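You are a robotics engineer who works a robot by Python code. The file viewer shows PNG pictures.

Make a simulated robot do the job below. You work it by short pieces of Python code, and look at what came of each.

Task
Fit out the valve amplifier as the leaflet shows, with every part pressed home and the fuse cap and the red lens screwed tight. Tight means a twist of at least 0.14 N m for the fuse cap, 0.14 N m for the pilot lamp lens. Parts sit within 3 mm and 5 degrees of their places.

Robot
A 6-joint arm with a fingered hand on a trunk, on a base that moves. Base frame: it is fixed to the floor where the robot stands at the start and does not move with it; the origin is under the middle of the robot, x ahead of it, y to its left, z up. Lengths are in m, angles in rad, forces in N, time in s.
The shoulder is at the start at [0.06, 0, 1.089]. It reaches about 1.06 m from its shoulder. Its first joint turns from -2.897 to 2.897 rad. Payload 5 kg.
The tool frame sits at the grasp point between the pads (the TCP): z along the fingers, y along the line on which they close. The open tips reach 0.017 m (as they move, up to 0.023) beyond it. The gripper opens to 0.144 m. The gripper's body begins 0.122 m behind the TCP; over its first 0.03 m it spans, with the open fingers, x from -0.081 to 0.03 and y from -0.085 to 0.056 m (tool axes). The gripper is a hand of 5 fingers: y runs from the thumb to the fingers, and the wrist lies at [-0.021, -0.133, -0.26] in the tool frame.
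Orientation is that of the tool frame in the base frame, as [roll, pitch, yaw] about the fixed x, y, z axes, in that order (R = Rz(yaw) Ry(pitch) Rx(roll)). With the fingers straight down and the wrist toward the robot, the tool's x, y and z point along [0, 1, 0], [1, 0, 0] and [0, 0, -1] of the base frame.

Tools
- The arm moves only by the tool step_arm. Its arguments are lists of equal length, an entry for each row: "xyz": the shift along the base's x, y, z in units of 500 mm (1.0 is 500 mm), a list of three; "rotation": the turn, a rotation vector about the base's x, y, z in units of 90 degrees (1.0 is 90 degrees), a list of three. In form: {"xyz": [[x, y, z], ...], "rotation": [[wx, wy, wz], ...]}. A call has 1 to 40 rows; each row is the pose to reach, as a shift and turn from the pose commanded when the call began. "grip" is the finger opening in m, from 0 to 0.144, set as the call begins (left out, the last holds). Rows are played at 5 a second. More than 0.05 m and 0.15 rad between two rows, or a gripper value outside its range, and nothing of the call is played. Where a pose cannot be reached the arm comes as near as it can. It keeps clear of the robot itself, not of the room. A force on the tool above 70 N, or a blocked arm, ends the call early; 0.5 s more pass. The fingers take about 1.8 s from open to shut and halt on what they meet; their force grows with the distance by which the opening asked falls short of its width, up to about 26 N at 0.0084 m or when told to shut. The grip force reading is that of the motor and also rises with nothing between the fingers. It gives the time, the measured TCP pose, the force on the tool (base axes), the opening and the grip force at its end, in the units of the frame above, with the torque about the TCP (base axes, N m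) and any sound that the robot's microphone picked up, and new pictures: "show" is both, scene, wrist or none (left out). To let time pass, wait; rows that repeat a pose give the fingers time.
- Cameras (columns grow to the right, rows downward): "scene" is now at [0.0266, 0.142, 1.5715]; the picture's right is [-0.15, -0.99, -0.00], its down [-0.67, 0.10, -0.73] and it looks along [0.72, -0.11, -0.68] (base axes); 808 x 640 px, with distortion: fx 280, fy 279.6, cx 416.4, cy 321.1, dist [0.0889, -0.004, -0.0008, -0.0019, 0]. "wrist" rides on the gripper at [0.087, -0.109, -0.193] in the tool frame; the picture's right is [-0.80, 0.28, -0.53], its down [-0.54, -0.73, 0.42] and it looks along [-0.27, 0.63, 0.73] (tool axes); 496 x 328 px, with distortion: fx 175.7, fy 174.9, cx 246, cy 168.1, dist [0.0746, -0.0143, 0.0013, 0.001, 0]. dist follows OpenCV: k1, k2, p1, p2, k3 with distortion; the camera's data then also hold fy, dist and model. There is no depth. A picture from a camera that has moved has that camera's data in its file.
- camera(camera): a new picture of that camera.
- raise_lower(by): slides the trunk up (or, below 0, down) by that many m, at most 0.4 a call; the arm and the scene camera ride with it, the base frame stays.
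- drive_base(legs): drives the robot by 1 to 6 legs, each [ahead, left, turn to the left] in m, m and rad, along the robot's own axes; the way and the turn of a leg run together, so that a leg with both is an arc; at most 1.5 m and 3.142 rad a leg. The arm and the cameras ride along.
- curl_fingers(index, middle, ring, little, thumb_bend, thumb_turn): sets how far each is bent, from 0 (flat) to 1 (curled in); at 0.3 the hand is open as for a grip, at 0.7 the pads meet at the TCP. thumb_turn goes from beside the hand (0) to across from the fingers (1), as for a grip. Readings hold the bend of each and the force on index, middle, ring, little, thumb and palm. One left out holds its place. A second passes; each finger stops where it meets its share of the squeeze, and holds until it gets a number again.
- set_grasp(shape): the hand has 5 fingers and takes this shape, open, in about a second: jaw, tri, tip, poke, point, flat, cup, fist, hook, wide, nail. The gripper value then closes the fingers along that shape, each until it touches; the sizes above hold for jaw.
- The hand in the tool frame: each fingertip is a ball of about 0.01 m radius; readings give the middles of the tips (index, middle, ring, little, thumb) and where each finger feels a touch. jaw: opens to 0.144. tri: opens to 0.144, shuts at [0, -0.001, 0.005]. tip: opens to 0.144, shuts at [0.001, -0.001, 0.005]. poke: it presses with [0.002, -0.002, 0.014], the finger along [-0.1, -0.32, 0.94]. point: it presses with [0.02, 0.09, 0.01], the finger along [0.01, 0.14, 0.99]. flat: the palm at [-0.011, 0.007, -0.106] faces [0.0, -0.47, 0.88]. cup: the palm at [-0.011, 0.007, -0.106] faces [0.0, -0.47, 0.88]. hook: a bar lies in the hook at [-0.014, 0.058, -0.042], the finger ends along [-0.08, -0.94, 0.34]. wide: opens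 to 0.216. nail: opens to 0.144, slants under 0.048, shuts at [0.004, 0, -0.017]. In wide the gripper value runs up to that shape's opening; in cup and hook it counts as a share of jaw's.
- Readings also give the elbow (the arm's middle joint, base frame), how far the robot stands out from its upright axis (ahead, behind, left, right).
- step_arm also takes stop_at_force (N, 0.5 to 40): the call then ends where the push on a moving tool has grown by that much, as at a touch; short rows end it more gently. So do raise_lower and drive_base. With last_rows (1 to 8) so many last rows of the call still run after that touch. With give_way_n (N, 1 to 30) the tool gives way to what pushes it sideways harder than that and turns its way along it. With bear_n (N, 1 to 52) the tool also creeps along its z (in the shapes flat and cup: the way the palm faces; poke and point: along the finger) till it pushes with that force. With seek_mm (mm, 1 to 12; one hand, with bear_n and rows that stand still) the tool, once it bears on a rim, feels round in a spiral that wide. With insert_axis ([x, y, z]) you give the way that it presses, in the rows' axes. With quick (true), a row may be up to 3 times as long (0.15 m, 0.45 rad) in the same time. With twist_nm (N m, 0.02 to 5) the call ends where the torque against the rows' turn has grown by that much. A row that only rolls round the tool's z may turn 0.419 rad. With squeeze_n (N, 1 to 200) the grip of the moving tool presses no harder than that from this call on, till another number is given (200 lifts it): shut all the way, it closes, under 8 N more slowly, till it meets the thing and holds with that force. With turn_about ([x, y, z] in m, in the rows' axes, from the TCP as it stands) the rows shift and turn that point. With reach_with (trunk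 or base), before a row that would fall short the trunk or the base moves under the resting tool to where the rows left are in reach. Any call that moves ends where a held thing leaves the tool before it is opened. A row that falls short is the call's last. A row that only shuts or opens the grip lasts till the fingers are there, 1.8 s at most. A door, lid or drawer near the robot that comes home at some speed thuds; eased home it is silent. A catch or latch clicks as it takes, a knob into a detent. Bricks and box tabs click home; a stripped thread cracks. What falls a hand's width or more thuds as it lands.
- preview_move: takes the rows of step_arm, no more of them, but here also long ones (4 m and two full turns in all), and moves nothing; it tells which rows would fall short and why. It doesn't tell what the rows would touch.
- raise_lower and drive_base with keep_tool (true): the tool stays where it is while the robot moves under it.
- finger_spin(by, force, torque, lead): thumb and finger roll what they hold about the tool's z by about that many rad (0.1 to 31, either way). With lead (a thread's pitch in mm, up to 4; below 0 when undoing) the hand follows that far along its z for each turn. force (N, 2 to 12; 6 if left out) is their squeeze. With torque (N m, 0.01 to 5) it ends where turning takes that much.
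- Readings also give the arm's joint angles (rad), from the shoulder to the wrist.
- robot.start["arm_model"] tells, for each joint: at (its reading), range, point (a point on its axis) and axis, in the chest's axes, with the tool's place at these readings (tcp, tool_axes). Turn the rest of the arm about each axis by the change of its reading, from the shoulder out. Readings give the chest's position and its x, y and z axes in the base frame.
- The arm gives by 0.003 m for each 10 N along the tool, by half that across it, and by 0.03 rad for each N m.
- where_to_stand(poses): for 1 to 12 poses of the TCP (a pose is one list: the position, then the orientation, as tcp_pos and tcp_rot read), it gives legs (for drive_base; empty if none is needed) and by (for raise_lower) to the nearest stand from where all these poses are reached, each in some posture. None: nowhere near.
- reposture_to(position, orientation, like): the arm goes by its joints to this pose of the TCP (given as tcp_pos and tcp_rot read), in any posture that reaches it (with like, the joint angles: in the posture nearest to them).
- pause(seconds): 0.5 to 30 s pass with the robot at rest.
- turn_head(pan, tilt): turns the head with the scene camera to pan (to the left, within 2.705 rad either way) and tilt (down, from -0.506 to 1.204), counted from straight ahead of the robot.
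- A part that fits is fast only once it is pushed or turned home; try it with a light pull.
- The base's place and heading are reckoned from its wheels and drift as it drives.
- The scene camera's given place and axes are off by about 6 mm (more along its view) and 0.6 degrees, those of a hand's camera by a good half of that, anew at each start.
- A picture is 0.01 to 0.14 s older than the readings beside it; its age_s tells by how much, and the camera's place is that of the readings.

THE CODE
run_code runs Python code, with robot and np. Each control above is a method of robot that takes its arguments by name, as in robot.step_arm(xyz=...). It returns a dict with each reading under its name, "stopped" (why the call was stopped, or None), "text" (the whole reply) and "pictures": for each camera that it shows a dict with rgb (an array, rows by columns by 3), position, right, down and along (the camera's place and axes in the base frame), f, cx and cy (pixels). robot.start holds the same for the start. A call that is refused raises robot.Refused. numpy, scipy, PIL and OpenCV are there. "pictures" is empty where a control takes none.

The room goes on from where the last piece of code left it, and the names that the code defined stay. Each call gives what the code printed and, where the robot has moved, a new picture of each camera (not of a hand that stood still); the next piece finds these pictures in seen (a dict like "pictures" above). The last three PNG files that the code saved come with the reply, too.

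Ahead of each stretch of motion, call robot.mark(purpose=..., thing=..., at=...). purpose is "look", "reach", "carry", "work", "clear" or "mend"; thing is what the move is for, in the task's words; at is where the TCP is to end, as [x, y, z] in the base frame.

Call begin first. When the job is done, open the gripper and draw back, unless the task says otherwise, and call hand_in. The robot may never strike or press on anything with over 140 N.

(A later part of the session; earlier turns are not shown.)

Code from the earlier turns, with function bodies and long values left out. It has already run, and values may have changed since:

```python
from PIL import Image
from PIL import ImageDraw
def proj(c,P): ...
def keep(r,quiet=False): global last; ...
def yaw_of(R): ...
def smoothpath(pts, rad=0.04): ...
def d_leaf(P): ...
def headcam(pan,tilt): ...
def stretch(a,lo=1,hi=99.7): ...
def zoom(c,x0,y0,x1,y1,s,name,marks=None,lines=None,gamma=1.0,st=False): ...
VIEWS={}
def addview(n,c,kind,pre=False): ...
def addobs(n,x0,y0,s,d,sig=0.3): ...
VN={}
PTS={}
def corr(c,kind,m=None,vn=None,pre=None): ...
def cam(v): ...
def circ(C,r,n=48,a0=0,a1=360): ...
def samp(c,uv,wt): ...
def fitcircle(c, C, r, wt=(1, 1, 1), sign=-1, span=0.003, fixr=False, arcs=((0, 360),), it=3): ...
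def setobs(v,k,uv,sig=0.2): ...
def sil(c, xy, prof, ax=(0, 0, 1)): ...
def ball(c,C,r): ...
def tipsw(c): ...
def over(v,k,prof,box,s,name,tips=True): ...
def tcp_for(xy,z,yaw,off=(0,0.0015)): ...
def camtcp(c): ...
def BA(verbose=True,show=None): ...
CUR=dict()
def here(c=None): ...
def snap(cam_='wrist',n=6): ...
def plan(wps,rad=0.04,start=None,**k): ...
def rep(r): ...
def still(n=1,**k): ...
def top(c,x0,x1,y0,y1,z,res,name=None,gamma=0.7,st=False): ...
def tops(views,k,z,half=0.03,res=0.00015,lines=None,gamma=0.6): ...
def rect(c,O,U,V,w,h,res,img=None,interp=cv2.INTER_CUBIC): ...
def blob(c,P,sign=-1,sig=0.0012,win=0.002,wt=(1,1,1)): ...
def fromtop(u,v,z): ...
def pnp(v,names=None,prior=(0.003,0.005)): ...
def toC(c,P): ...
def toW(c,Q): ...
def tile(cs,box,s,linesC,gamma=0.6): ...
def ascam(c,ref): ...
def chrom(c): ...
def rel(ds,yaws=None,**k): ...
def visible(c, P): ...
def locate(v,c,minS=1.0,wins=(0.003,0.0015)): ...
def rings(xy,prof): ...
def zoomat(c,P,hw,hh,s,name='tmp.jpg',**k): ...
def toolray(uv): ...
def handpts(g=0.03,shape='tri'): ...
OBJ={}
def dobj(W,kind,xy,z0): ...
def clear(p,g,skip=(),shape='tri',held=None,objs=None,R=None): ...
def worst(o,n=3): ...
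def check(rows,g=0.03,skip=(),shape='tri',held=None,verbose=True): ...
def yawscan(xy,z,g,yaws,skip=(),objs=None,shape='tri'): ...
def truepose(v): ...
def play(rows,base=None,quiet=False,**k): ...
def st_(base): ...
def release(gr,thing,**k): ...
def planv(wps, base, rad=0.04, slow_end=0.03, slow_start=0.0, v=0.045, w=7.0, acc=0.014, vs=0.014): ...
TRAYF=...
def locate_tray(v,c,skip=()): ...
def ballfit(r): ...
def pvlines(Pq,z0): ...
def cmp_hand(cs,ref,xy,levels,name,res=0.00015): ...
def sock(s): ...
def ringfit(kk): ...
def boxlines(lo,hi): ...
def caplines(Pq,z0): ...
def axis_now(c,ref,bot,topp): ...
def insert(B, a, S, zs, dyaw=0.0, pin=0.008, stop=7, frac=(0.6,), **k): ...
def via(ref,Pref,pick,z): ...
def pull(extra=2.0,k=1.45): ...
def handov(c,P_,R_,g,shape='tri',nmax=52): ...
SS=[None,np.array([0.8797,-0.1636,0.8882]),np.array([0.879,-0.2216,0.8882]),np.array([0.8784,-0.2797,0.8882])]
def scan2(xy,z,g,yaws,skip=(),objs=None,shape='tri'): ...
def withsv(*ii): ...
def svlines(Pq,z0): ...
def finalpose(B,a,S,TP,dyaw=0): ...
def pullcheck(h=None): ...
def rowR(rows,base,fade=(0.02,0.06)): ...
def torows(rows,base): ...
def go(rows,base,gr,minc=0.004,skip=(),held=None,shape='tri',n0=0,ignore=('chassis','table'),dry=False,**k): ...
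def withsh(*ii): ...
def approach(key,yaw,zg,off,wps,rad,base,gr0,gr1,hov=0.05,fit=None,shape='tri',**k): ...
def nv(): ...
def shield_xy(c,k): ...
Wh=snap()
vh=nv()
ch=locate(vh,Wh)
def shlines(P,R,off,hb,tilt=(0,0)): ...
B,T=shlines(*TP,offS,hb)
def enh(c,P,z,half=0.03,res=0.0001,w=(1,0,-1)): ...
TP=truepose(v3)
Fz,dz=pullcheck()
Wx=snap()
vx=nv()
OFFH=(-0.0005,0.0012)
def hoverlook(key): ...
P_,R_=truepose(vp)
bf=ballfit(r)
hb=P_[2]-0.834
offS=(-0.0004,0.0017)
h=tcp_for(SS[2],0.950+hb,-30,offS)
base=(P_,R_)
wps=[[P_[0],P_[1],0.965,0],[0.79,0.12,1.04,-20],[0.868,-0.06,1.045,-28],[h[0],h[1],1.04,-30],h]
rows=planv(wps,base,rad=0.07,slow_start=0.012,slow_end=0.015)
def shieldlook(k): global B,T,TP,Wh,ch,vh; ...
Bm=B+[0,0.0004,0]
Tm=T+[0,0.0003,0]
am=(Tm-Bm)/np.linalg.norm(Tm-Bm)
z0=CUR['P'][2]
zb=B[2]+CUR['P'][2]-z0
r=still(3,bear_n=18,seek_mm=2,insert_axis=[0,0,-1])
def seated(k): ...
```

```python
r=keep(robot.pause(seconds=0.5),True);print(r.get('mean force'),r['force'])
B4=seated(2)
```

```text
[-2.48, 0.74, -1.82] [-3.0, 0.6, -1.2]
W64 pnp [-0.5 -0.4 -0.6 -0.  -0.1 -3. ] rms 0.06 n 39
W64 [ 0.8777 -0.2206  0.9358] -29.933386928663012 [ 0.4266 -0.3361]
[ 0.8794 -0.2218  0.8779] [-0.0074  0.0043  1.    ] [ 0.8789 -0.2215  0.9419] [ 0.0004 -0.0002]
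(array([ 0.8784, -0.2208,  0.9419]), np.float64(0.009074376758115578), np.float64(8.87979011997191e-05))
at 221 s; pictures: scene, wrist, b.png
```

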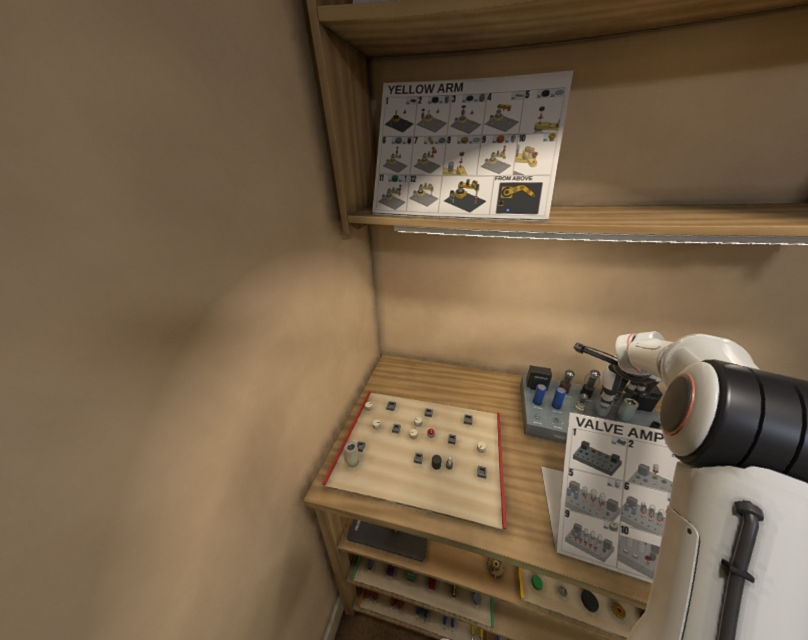

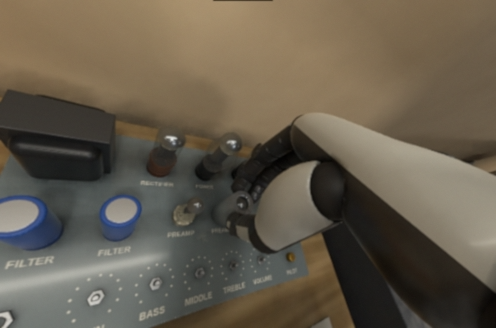

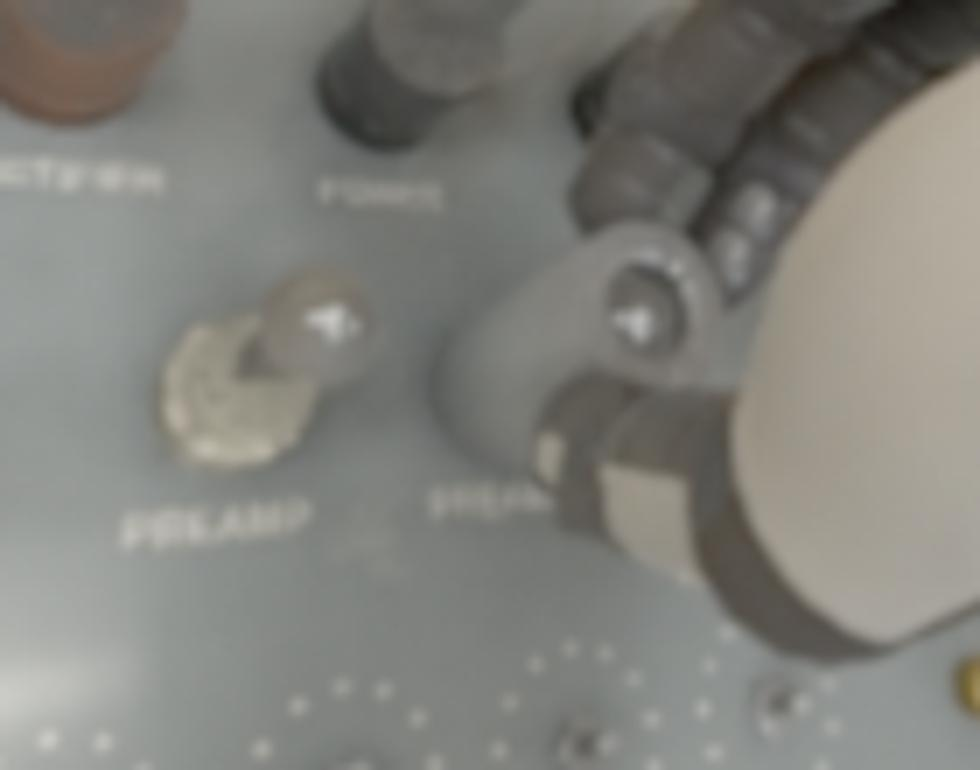

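```python
OBJ['S2']=('sh',SS[2][:2],0.8766)
release(0.034,'shield')
Wx=snap();vx=nv();cx_=locate(vx,Wx);base=truepose(vx);print(base[0])
print('pick sh1');yawscan(PTS['sh1'],0.892,0.044,[15,25,35,45,55,65,80],skip=('sh1',))
print('place');yawscan(SS[1],0.935,0.034,[15,22,30,38,45,52,60,70],skip=('sv1',))
```

```text
t 221.6 P [ 0.8797 -0.2202  0.9374] yaw -29.7 tilt [ 0.59 -0.47] F [-1.31, 0.26, -1.07] T [-0.05, -0.05, -0.02] w 0.0343 gf 0.1 ff [0.0, 0.7, 0.1, 0.0, 0.0, 0.0] stop None
W65 pnp [-0.6 -0.4  0.6 -0.1  0.2 -2.9] rms 0.08 n 39
[ 0.8791 -0.2206  0.938 ]
pick sh1
  yaw 15 [('lwall', 10), ('table', 43), ('rim', 44)] ik 0.000 [ 1.95 -1.12  0.59  1.38]
  yaw 25 [('lwall', 33), ('rim', 41), ('table', 43)] ik 0.000 [ 1.99 -1.06  0.43  1.24]
  yaw 35 [('lwall', 35), ('rim', 40), ('table', 43)] ik 0.000 [ 2.01 -0.88  0.28  0.96]
  yaw 45 [('lwall', 29), ('rim', 39), ('table', 43)] ik 0.000 [ 2.01 -0.32  0.18  0.28]
  yaw 55 [('lwall', 25), ('rim', 38), ('table', 43)] ik 0.000 [ 1.99  0.47  0.21 -0.69]
  yaw 65 [('lwall', 22), ('rim', 38), ('table', 43)] ik 0.000 [ 1.96  0.76  0.34 -1.21]
  yaw 80 [('lwall', 21), ('rim', 38), ('table', 43)] ik 0.000 [ 1.89  0.79  0.57 -1.6 ]
place
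  yaw 15 [('rect', 3), ('pv2', 10), ('S2', 30)] ik 0.000 [ 1.41  0.44  0.74 -1.24]
  yaw 22 [('rect', 6), ('pv2', 15), ('S2', 26)] ik 0.000 [ 1.35  0.45  0.85 -1.41]
  yaw 30 [('rect', 4), ('pv2', 12), ('S2', 22)] ik 0.000 [ 1.27  0.43  0.99 -1.57]
  yaw 38 [('rect', 3), ('pv2', 9), ('S2', 17)] ik 0.000 [ 1.18  0.39  1.13 -1.72]
  yaw 45 [('rect', 4), ('pv2', 8), ('S2', 13)] ik 0.000 [ 1.09  0.34  1.26 -1.84]
  yaw 52 [('rect', 6), ('pv2', 8), ('S2', 8)] ik 0.000 [ 0.98  0.29  1.39 -1.96]
  yaw 60 [('S2', 4), ('cap2', 5), ('rect', 10)] ik 0.000 [ 0.84  0.21  1.56 -2.1 ]
  yaw 70 [('S2', -1), ('cap2', 0), ('sv2', 9)] ik 0.000 [ 0.61  0.08  1.81 -2.27]
at 222 s; pictures: scene, wrist
```

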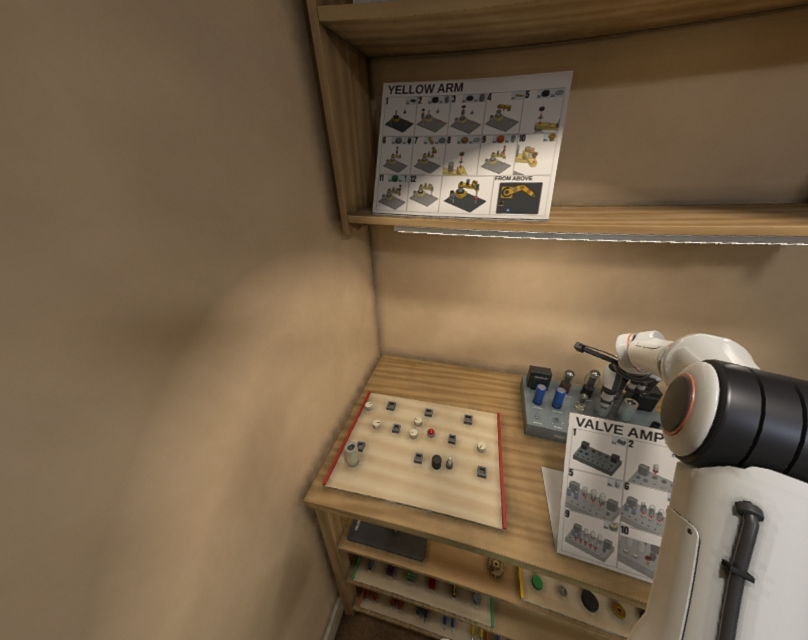

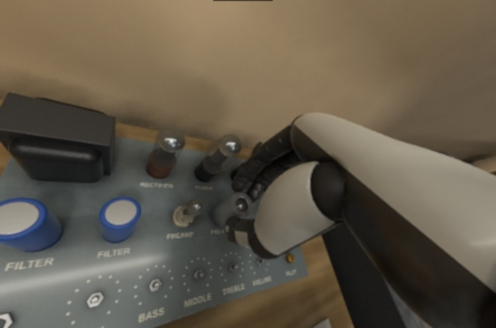

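```python
P0=base[0]
robot.mark(purpose='reach',thing='shield',at=[0.5609,0.4691,0.892])
g=tcp_for(PTS['sh1'],0.892,25,OFFH);hh=g+[0,0,0.045,0]
wps=[[P0[0],P0[1],1.04,-30],[0.85,-0.02,1.04,-18],[0.68,0.32,1.03,16],[g[0],g[1]-0.002,0.995,25]]
rows=planv(wps+[hh],base,rad=0.06,slow_start=0.015,slow_end=0.001)
r=go(rows,base,0.034,skip=('sv2','S2'),minc=0.001)
Wp,vp,c,P_,R_=hoverlook('sh1');shield_xy(c,'sh1')
Image.fromarray(tops([c],'sh1',0.898,res=0.0001,lines=[circ(PTS['sh1'],0.016),circ(PTS['sh1'],0.0095)])).save('a.png')
```

```text
rows 24 ikerr 0.0000 [('pv1', 9, 0), ('S3', 12, 0), ('pv2', 13, 0), ('sv3', 21, 0), ('sh1', 26, 23)] min|q6| 0.51 dq [0.08 0.06 0.   0.06 0.07 0.08 0.11] qend [-0.96  0.27  0.    1.97 -0.91  0.51  1.02]
t 227.6 P [0.5576 0.4691 0.9365] yaw 25.1 tilt [-0.23  0.29] F [0.2, 0.6, 0.5] T [0.01, -0.01, 0.01] w 0.0326 gf 0.1 ff [0.0, 0.0, 0.0, 0.0, 0.0, 0.0] stop None
   aim [ 0.5596  0.4691  0.937  25.    ] err [-1.9  0.1 -0.5]
W66 [0.5576 0.4691 0.9365] 25.08949242520279 [-0.2297  0.2907]
sh1 inner [-0.0005  0.0002] 0.0096 0.00013 outer [0.0008 0.0012] 0.0152 0.00025
at 228 s; pictures: scene, wrist, a.png
```

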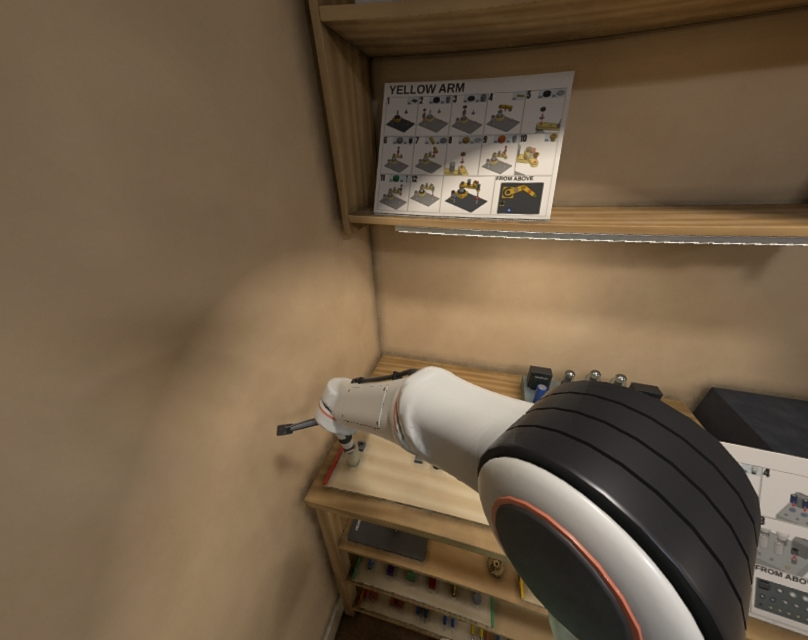

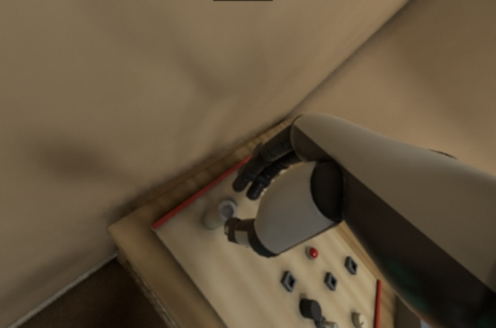

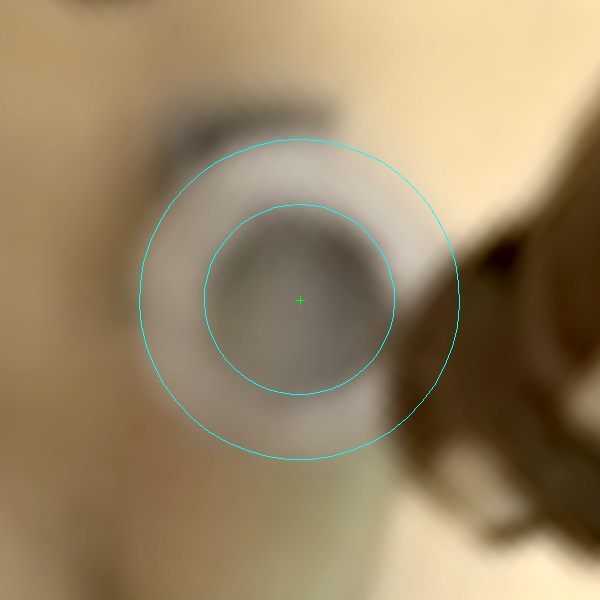

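```python
xy=PTS['sh1'][:2]+[-0.0004,0.0002]
g=tcp_for(xy,0.892,25,OFFH)
rows=planv([g],(P_,R_),slow_end=0.02,v=0.02)
robot.mark(purpose='reach',thing='shield',at=g[:3].tolist())
r=go(rows,(P_,R_),0.044,skip=('sh1',),grip=0.044)
Wp=snap();vp=nv();c=locate_tray(vp,Wp,skip=('sh1',));P_,R_=truepose(vp);print(P_,yaw_of(R_))
C,rr,e=fitcircle(c,PTS['sh1'],0.0095,(-1,0,-0.5));print(C,rr,e,'in tool',R_.T@(C-P_))
Image.fromarray(tops([c],C,0.898,res=0.0001,lines=[circ(C,0.016),circ(C,0.0095)])).save('a.png')
```

```text
rows 4 ikerr 0.0000 [('lwall', 33, 3), ('rim', 41, 3), ('k2', 79, 3), ('k1', 131, 3), ('k4', 146, 3)] min|q6| 0.43 dq [0.   0.03 0.   0.01 0.06 0.03 0.08] qend [-0.95  0.35  0.    1.99 -1.06  0.43  1.23]
t 228.9 P [0.5581 0.4692 0.8915] yaw 25.2 tilt [-0.11 -0.36] F [-0.1, -0.6, -0.5] T [0.0, 0.0, 0.0] w 0.0406 gf 0.1 ff [0.0, 0.0, 0.1, 0.0, 0.0, 0.0] stop None
   aim [ 0.5592  0.4693  0.892  25.    ] err [-1.1 -0.  -0.5]
[0.5581 0.4692 0.8915] 25.21023065234914
[0.5586 0.4693 0.8981] 0.00883758078806454 0.00013192243426141977 in tool [-0.0002  0.0004 -0.0066]
at 229 s; pictures: scene, wrist, a.png
```

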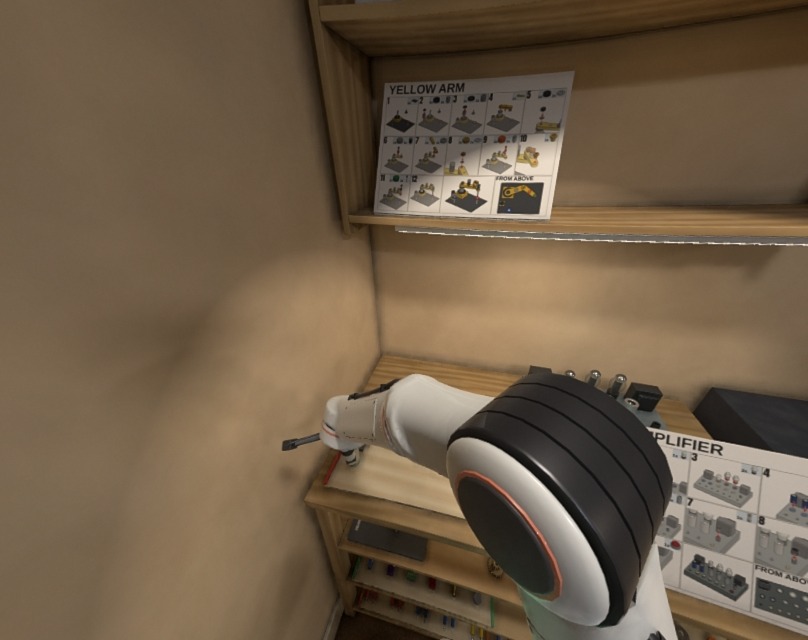

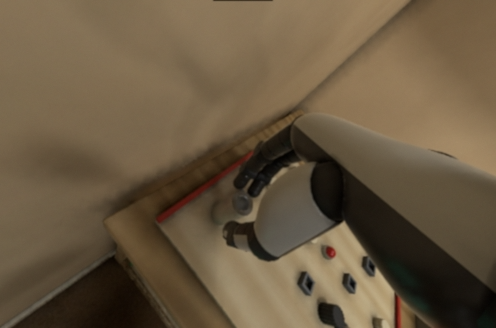

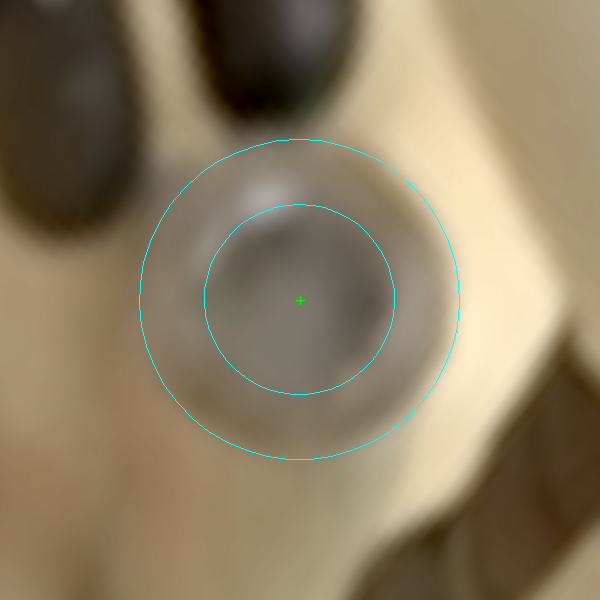

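```python
r=still(1,grip=0.0);bf=ballfit(r);print(bf)
assert 0.0235<bf[2]<0.0258 and np.hypot(bf[0],bf[1]-0.001)<0.0035
OBJ.pop('sh1');TRAYF.pop('sh1')
hb=0.058;offS=(-0.0004,0.0017)
h=tcp_for(SS[1],0.950+hb,22,offS)
base=(P_,R_)
wps=[[P_[0],P_[1],0.975,25],[0.77,0.16,1.04,23],[0.860,-0.02,1.045,22],[h[0],h[1],1.04,22],h]
rows=planv(wps,base,rad=0.07,slow_start=0.012,slow_end=0.015)
robot.mark(purpose='carry',thing='shield',at=h[:3].tolist())
r=go(rows,base,0.03,held=('sh',hb),n0=1,skip=('sv1',))
print(ballfit(r))
shieldlook(1)
```

```text
t 230.0 P [0.5582 0.4694 0.892 ] yaw 25.2 tilt [-0.07 -0.33] F [0.12, 0.17, 0.48] T [0.01, 0.01, -0.03] w 0.0241 gf 17.7 ff [4.1, 1.6, 0.1, 0.0, 6.3, 0.0] stop None
[ 0.001  -0.0001  0.0251]
rows 22 ikerr 0.0000 [('cap2', 26, 18), ('S2', 26, 21), ('cap1', 27, 16), ('lwall', 33, 1), ('sv2', 36, 21)] min|q6| 0.44 dq [0.09 0.06 0.   0.08 0.14 0.06 0.2 ] qend [ 0.38  0.61  0.    1.27  0.32  1.   -1.33]
t 235.4 P [ 0.8795 -0.1636  1.007 ] yaw 21.8 tilt [-0.05  0.24] F [-0.3, -1.0, 0.5] T [-0.02, 0.02, 0.02] w 0.0214 gf 26.5 ff [15.7, 10.6, 0.2, 0.0, 25.5, 0.1] stop None
   aim [ 0.878  -0.1639  1.008  22.    ] err [ 1.5  0.3 -1. ]
[0.0011 0.0002 0.0241]
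W68 pnp [ 0.7 -0.5  1.1 -0.1 -0.4 -1.1] rms 0.09 n 46
W68 [ 0.8802 -0.164   1.0081] 21.71806041174224 [-0.0234  0.2337]
B [ 0.8819 -0.1636  0.9501] T [ 0.8819 -0.1638  1.0141] [0.0022 0.    ]
(array([ 0.8801, -0.1628,  1.0141]), np.float64(0.008975075338529176), np.float64(0.00015745658693996375))
at 235 s; pictures: scene, wrist, a.png, b.png
```

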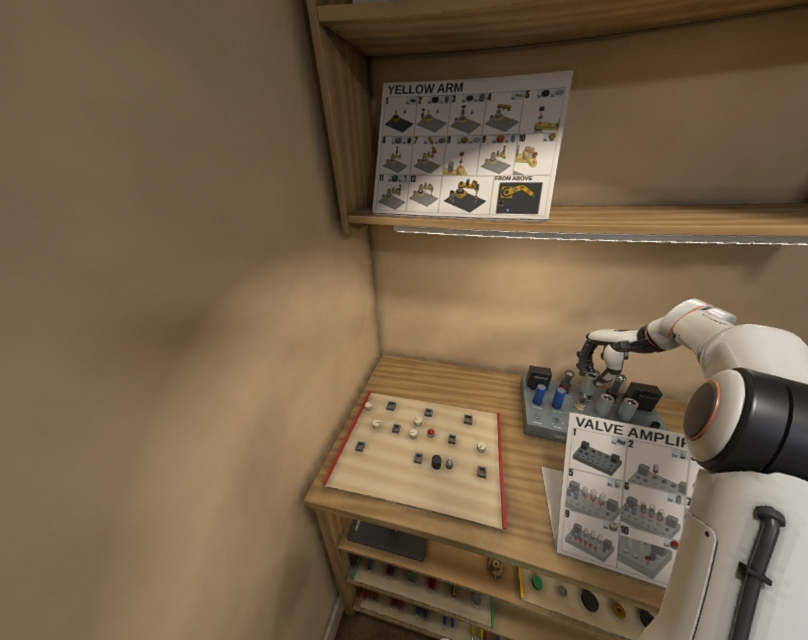

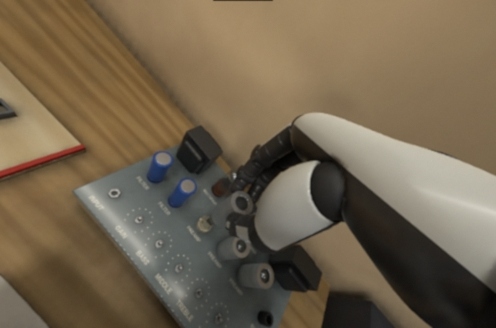

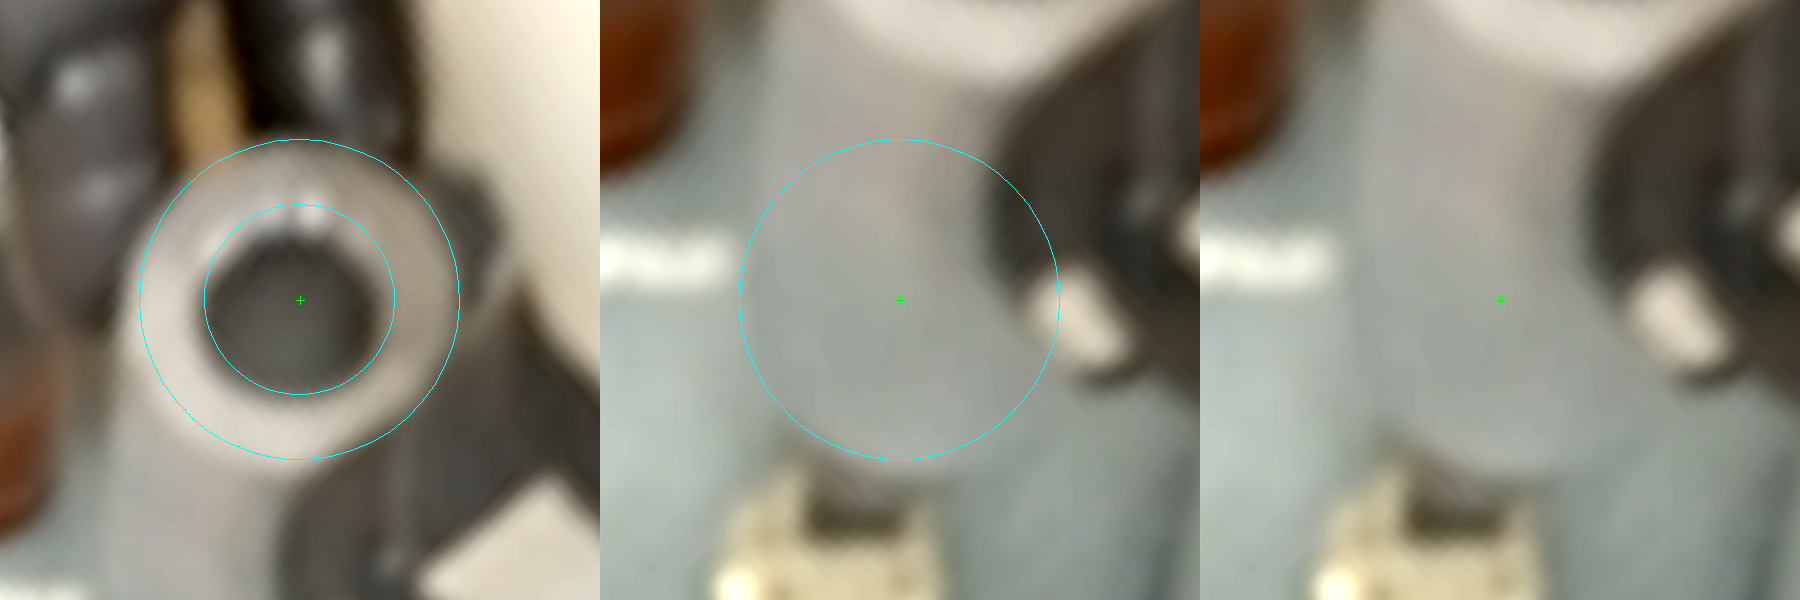

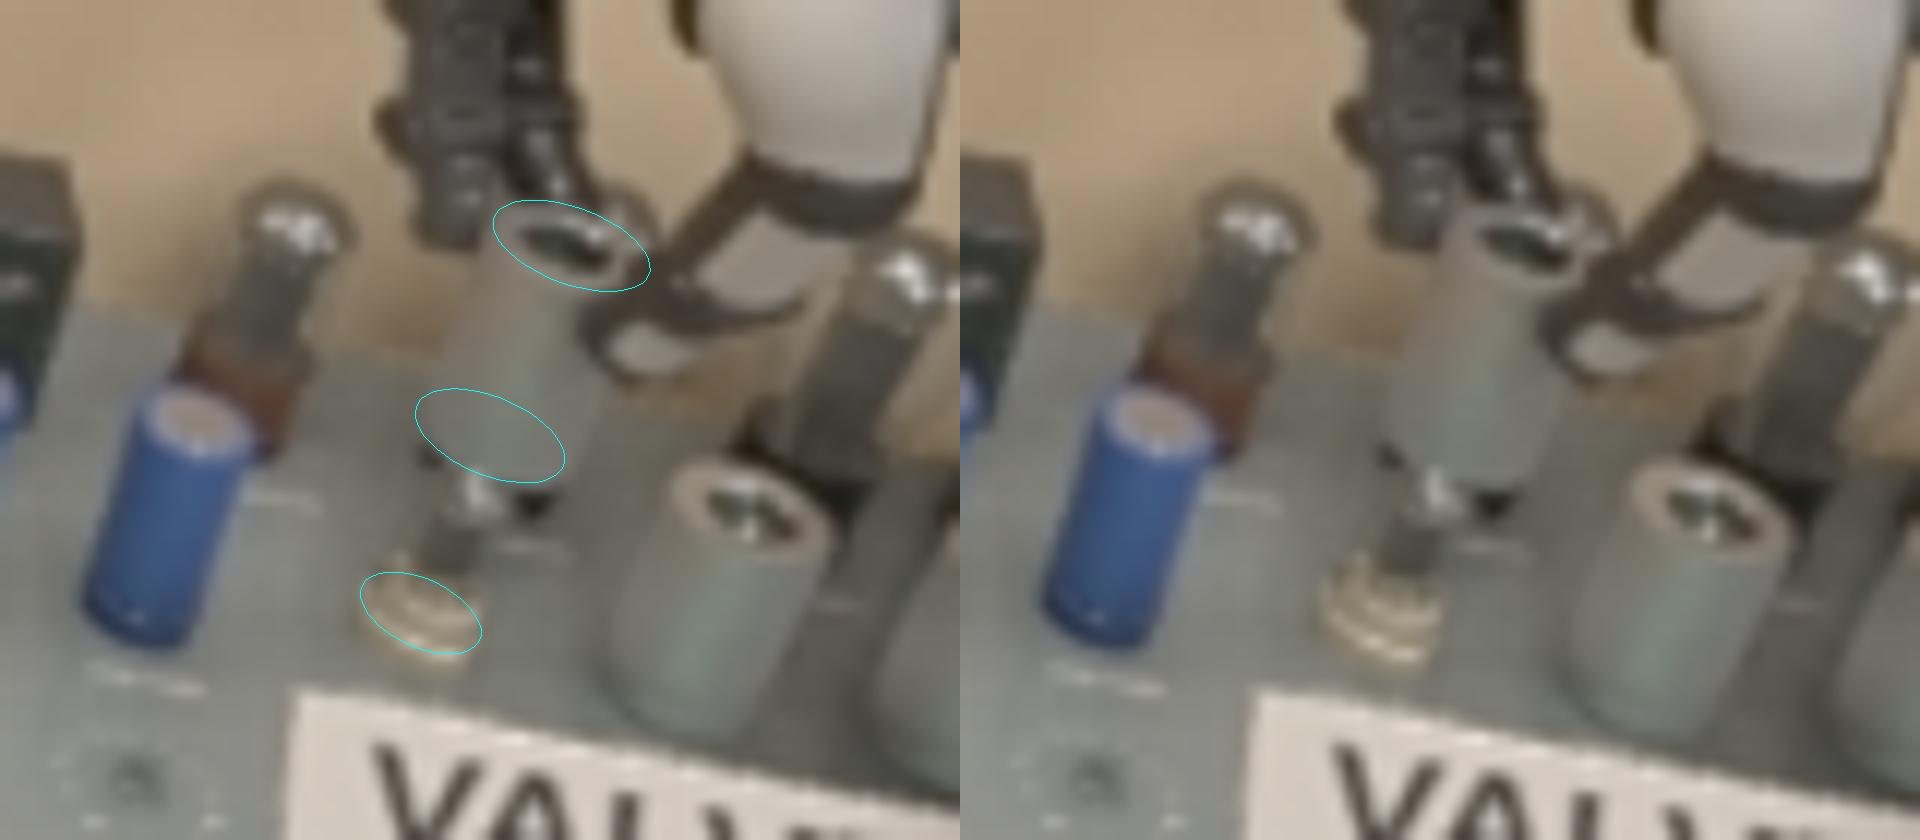

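```python
Bm=np.array([0.8811,-0.1646,B[2]]);Tm=np.array([0.8802,-0.1629,T[2]]);am=(Tm-Bm)/np.linalg.norm(Tm-Bm)
robot.mark(purpose='carry',thing='shield',at=[h[0],h[1],0.935])
z0=CUR['P'][2]
r=insert(Bm,am,SS[1],[4,12,23,34,45,53,57,59],pin=0.0,stop=5)
zb=B[2]+CUR['P'][2]-z0;print('bottom z now',zb)
assert zb<0.894
robot.mark(purpose='work',thing='shield',at=[h[0],h[1],0.935])
r=still(3,bear_n=18,seek_mm=2,insert_axis=[0,0,-1])
print('bottom z',B[2]+CUR['P'][2]-z0)
B3=seated(1)
```

```text
shift [ -1.4   1.  -61.9] turn [1.52 0.81 0.  ]
t 238.3 P [ 0.8786 -0.1641  0.9499] yaw 21.8 tilt [-0.51  1.72] F [0.2, -0.1, -0.6] T [0.03, 0.03, 0.0] w 0.021 gf 25.7 ff [15.5, 10.5, 0.0, 0.1, 25.5, 0.0] stop None
bottom z now 0.8929746211294229
t 240.8 P [ 0.8802 -0.1654  0.9344] yaw 22.1 tilt [-0.13  2.25] F [-0.5, -0.19, 4.91] T [0.07, 0.07, 0.04] w 0.0211 gf 25.8 ff [16.3, 10.7, 0.1, 0.0, 27.7, 0.0] stop stopped in row 3: it sank and bears again, or is held from two sides; the commanded pose is now the measured one
    {'the tool went since the first touch': [0.0, -0.0004, -0.001], 'heard': 'snap', 'stopped in row 3': 'it sank and bears again, or is held from two sides; the commanded pose is now the measured one'}
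bottom z 0.8774578384623195
W69 pnp [-0.9  1.   1.2  0.3 -0.1 -1.1] rms 0.08 n 46
W69 [ 0.8793 -0.1644  0.9356] 22.012693297147916 [-0.1285  2.2709]
[ 0.8801 -0.1629  0.8776] [-0.0124 -0.0091  0.9999] [ 0.8793 -0.1635  0.9416] [0.0004 0.0007]
(array([ 0.8787, -0.1635,  0.9416]), np.float64(0.009252535556378822), np.float64(0.00010480862485993433))
at 241 s; pictures: scene, wrist, b.png
```

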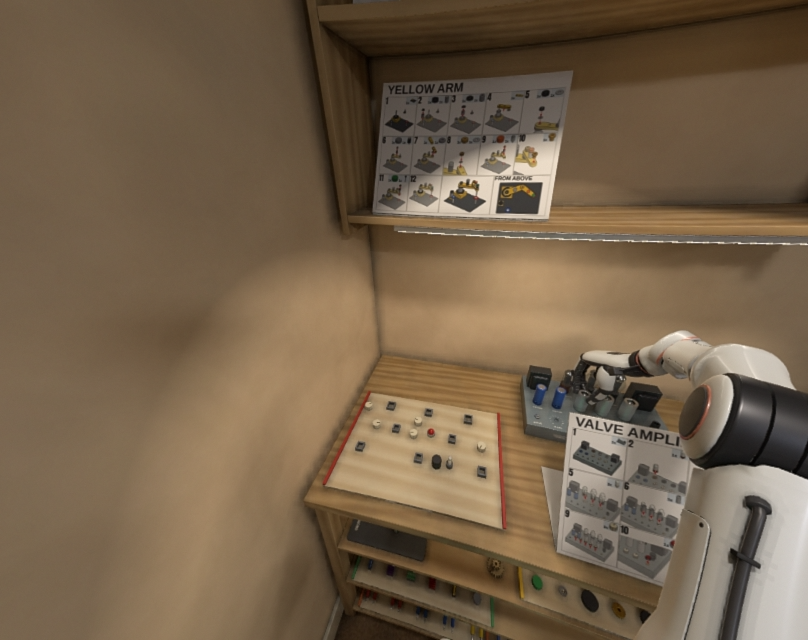

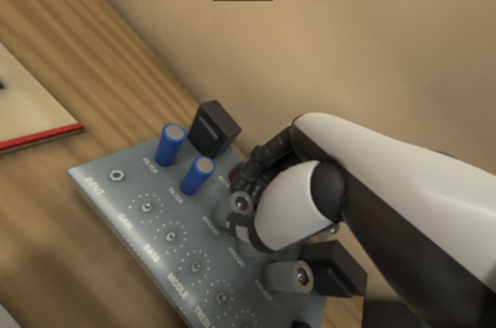

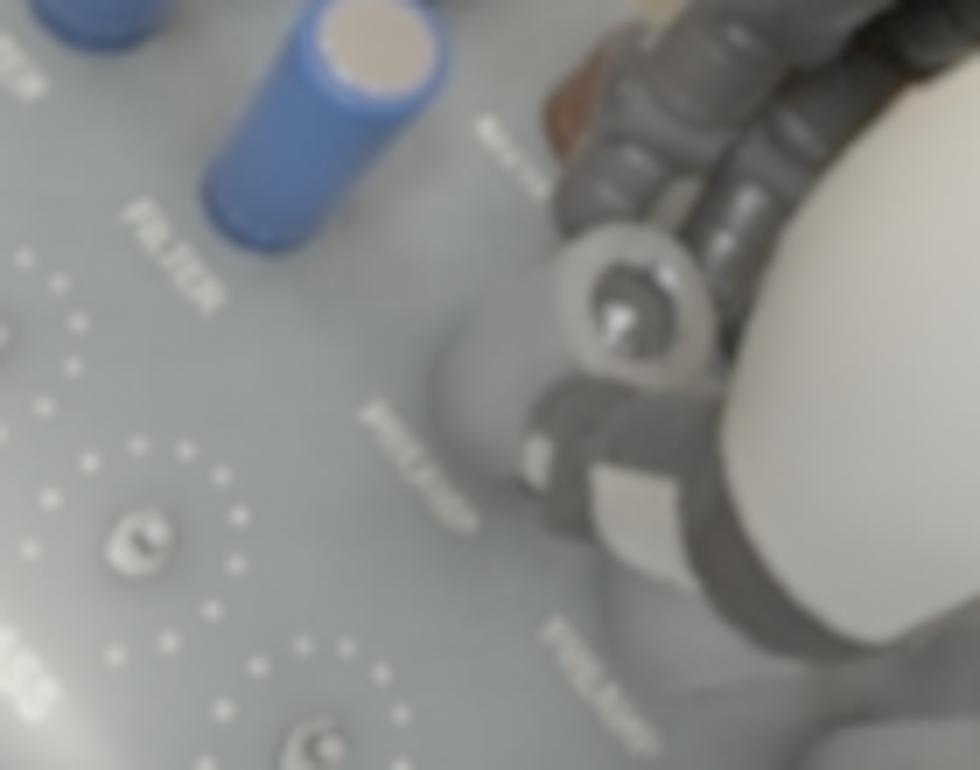

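```python
Fz,dz=pullcheck(0.004);assert Fz<-1.0
OBJ['S1']=('sh',SS[1][:2],0.8766)
release(0.033,'shield')
Wx=snap();vx=nv();cx_=locate(vx,Wx);base=truepose(vx);print(base[0])
FH=np.array([0.858,-0.347,0.895]);LH=np.array([0.805,-0.345,0.882])
for nm,P in (('FH',FH),('LH',LH),('fuse',PTS['fuse'])):
    print(nm,[(v,round(float(np.linalg.norm(cam(v)['position']-P)),2),tuple(np.round(proj(cam(v),P)[0]).astype(int).tolist())) for v in VIEWS if v[0]=='W' and visible(cam(v),P)])
```

```text
t 241.4 P [ 0.8797 -0.163   0.9364] yaw 22.1 tilt [-0.13  2.34] F [-0.7, 0.2, -4.4] T [0.01, -0.01, 0.02] w 0.0208 gf 26.0 ff [15.9, 10.8, 0.0, 0.0, 25.7, 0.0] stop None
pull: Fz -4.4, hand rose 2.1 mm of 4.0
t 243.3 P [ 0.8797 -0.1632  0.9365] yaw 22.1 tilt [-0.03  2.3 ] F [0.18, -0.35, -0.45] T [0.0, -0.03, 0.0] w 0.0328 gf 0.1 ff [0.0, 0.1, 0.1, 0.0, 0.0, 0.1] stop None
W70 pnp [-0.7 -1.5 -0.1 -0.3 -0.2 -1.1] rms 0.08 n 46
[ 0.8789 -0.1647  0.9364]
FH [('W0', 0.67, (264, 123)), ('W1', 0.82, (417, 412)), ('W2', 0.77, (407, 469)), ('W3', 0.76, (465, 480)), ('W4', 0.74, (505, 479)), ('W5', 0.45, (289, 326)), ('W6', 0.36, (283, 417)), ('W7', 0.36, (289, 426)), ('W8', 0.36, (298, 421)), ('W9', 0.35, (303, 425)), ('W10', 0.35, (301, 424)), ('W11', 0.64, (456, 358)), ('W12', 0.64, (457, 359)), ('W13', 0.34, (266, 343)), ('W14', 0.33, (267, 346)), ('W15', 0.33, (270, 346)), ('W16', 0.32, (273, 349)), ('W17', 0.33, (273, 347)), ('W18', 0.88, (523, 419)), ('W19', 0.88, (524, 422)), ('W20', 0.3, (228, 317)), ('W21', 0.29, (231, 316)), ('W22', 0.29, (233, 319)), ('W23', 0.29, (233, 317)), ('W26', 0.37, (229, 563)), ('W27', 0.37, (231, 569)), ('W28', 0.36, (240, 545)), ('W29', 0.36, (240, 546)), ('W36', 0.88, (-493454, -1254488)), ('W39', 0.31, (227, 405)), ('W40', 0.28, (239, 417)), ('W41', 0.27, (252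, 425)), ('W42', 0.27, (252, 427)), ('W43', 0.82, (302, 43)), ('W44p', 0.82, (303, 42)), ('W44', 0.82, (303, 42)), ('W48', 0.65, (262, 29)), ('W49', 0.65, (262, 27)), ('W53', 0.87, (273, 39)), ('W54', 0.86, (284, 23)), ('W55', 0.86, (284, 23)), ('W66', 0.98, (522, 419)), ('W67', 0.97, (542, 424)), ('W68', 0.39, (268, 319)), ('W69', 0.33, (306, 332)), ('W70', 0.33, (306, 331))]
LH [('W1', 0.8, (405, 434)), ('W2', 0.75, (392, 496)), ('W3', 0.75, (452, 510)), ('W4', 0.72, (464, 471)), ('W5', 0.45, (279, 367)), ('W6', 0.37, (250, 483)), ('W7', 0.36, (256, 495)), ('W8', 0.36, (266, 490)), ('W9', 0.36, (272, 498)), ('W10', 0.36, (271, 496)), ('W11', 0.63, (455, 394)), ('W12', 0.63, (455, 396)), ('W13', 0.35, (243, 400)), ('W14', 0.34, (243, 405)), ('W15', 0.34, (246, 406)), ('W16', 0.33, (249, 411)), ('W17', 0.34, (249, 408)), ('W18', 0.87, (520, 448)), ('W19', 0.87, (520, 451)), ('W20', 0.31, (198, 374)), ('W21', 0.3, (200, 375)), ('W22', 0.3, (201, 380)), ('W23', 0.3, (202, 376)), ('W26', 0.37, (191, 455)), ('W27', 0.37, (187, 486)), ('W28', 0.36, (217, 346)), ('W29', 0.36, (216, 351)), ('W32', 0.45, (327, 261)), ('W33', 0.45, (327, 262)), ('W34', 0.45, (333, 256)), ('W35', 0.45, (333, 256)), ('W39', 0.3, (167, 436)), ('W40', 0.28, (174, 456)), ('W41', 0.26, (184, 469)), ('W42', 0.26, (184, 471)), ('W43', 0.81, (308, 58)), ('W44p', 0.81, (309, 57)), ('W44', 0.81, (309, 57)), ('W48', 0.64, (271, 48)), ('W49', 0.64, (272, 47)), ('W53', 0.86, (280, 53)), ('W54', 0.84, (290, 38)), ('W55', 0.84, (290, 38)), ('W66', 0.95, (517, 443)), ('W67', 0.95, (535, 446)), ('W68', 0.39, (245, 356)), ('W69', 0.33, (282, 381)), ('W70', 0.33, (281, 380))]
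fuse [('W0', 0.64, (3, 25)), ('W2', 0.4, (185, 254)), ('W3', 0.32, (150, 386)), ('W4', 0.26, (165, 446)), ('W6', 0.47, (33089, 1260)), ('W7', 0.46, (67524, 2610)), ('W8', 0.46, (135518, 1329)), ('W11', 0.23, (80, 343)), ('W12', 0.23, (76, 345)), ('W18', 0.36, (312, 489)), ('W19', 0.36, (312, 495)), ('W24', 0.25, (146, 464)), ('W25', 0.25, (144, 467)), ('W26', 0.44, (32, 45)), ('W27', 0.42, (25, 29)), ('W28', 0.42, (16, 20)), ('W29', 0.42, (17, 20)), ('W30', 0.25, (228, 280)), ('W31', 0.25, (230, 279)), ('W36', 0.35, (261, 517)), ('W37', 0.32, (292, 553)), ('W38', 0.33, (290, 555)), ('W39', 0.52, (11, -10)), ('W40', 0.51, (5, -24)), ('W41', 0.51, (6, -18)), ('W42', 0.51, (6, -18)), ('W48', 0.22, (193, 269)), ('W49', 0.22, (193, 269)), ('W53', 0.36, (232, 158)), ('W54', 0.33, (246, 144)), ('W55', 0.33, (246, 144)), ('W60', 0.41, (313, 271)), ('W61', 0.38, (334, 273)), ('W66', 0.43, (334, 325)), ('W67', 0.41, (360, 333)), ('W68', 0.49, (135, 159)), ('W69', 0.45, (1903, 460)), ('W70', 0.45, (1872, 454))]
at 243 s; pictures: scene, wrist
```

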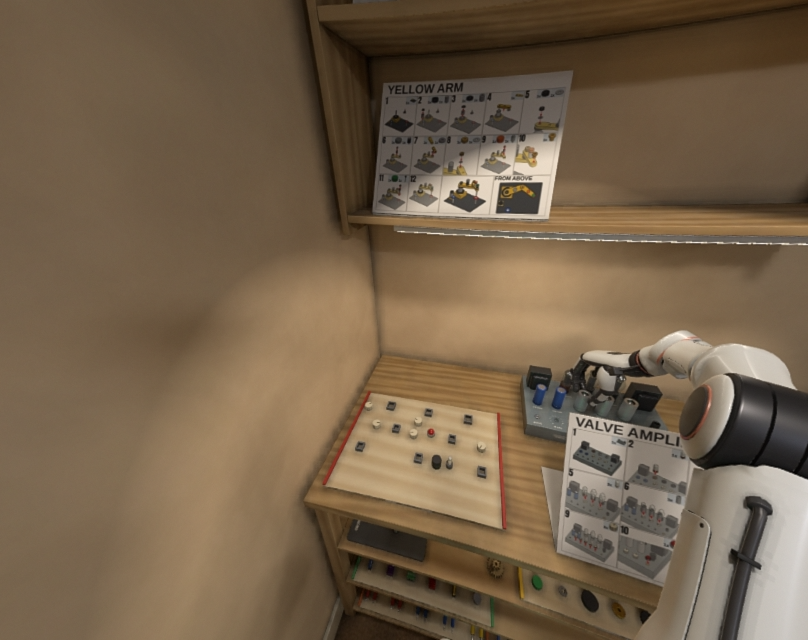

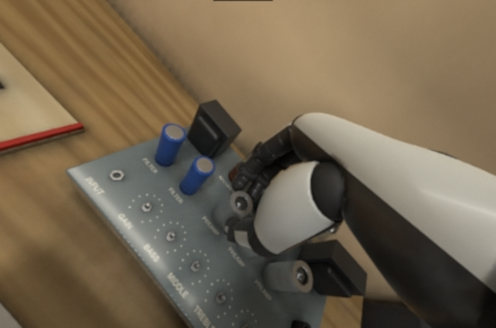

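```python
def upright(c,P,hw=0.025,z0=-0.02,z1=0.03,res=0.00012,gamma=0.55,lines=None,st=True):
    # view of a vertical plane through P, facing the camera
    d=np.array(P)-c['position'];d[2]=0;d/=np.linalg.norm(d);u=np.array([d[1],-d[0],0])
    O=np.array(P)-u*hw+[0,0,z1]
    im=rect(c,O,u,np.array([0,0,-1.]),2*hw,z1-z0,res,img=c['f32'] if 'f32' in c else None)
    im=(255*(np.clip(im,0,255)/255)**gamma).astype(np.uint8)
    return stretch(im,0.3,99.8) if st else im
def persp(c,P,half=0.03,n=480,gamma=0.55,lines=None,marks=None):
    # undistorted look straight at P, world z up
    d=np.array(P)-c['position'];L=np.linalg.norm(d);d/=L;u=np.cross(d,[0,0,1.]);u/=np.linalg.norm(u);w=np.cross(d,u);res=2*half/n
    O=np.array(P)-u*half-w*half
    im=rect(c,O,u,w,2*half,2*half,res,img=c['f32'] if 'f32' in c else None)
    im=stretch((255*(np.clip(im,0,255)/255)**gamma).astype(np.uint8),0.3,99.8)[:n,:n]
    a=Image.fromarray(im).resize((n,n));dr=ImageDraw.Draw(a)
    def T(Q):
        Q=np.atleast_2d(Q)-c['position'];Q=Q*(L/(Q@d))[:,None]+c['position']-O;return [(float(q@u/res-.5),float(q@w/res-.5)) for q in Q]
    for Ln in (lines or []): dr.line(T(Ln),fill=(0,255,255))
    for x,y in (T(marks) if marks is not None else []): dr.line([(x-4,y),(x+4,y)],fill=(0,255,0));dr.line([(x,y-4),(x,y+4)],fill=(0,255,0))
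    dr.text((4,4),'el %.0f az %.0f L %.2f'%(np.degrees(np.arcsin(-d[2])),np.degrees(np.arctan2(d[1],d[0])),L),fill=(255,255,0))
    return np.array(a)
def grid(ims,nc=4):
    ims=list(ims)
    while len(ims)%nc: ims.append(np.zeros_like(ims[0]))
    return np.vstack([np.hstack(ims[i:i+nc]) for i in range(0,len(ims),nc)])
S=snap('scene',16);cS=corr(S,'s',None,VN['S4'])
Pm=np.array([0.6127,0.2057,0.852])
Image.fromarray(grid([persp(cam(v),Pm,marks=[PTS['fuse'],[*PTS['fuse'][:2],0.834]]) for v in ['W2','W48','W49','W53','W54','W60','W61']]+[persp(cS,Pm,marks=[PTS['fuse'],[*PTS['fuse'][:2],0.834]])])).save('a.png')
Pm=np.array([0.858,-0.347,0.89])
Image.fromarray(grid([persp(cam(v),Pm,marks=[Pm]) for v in ['W5','W20','W21','W22','W23','W68','W0']]+[persp(cS,Pm,marks=[Pm])])).save('b.png')
Pm=np.array([0.6063,0.2411,0.85])
Image.fromarray(grid([persp(cam(v),Pm,marks=[PTS['fcap'],[*PTS['fcap'][:2],0.834]]) for v in ['W2','W48','W49','W53','W54','W60','W66']]+[persp(cS,Pm,marks=[PTS['fcap'],[*PTS['fcap'][:2],0.834]])])).save('c.png')
```

```text
at 243 s; pictures: a.png, b.png, c.png
```

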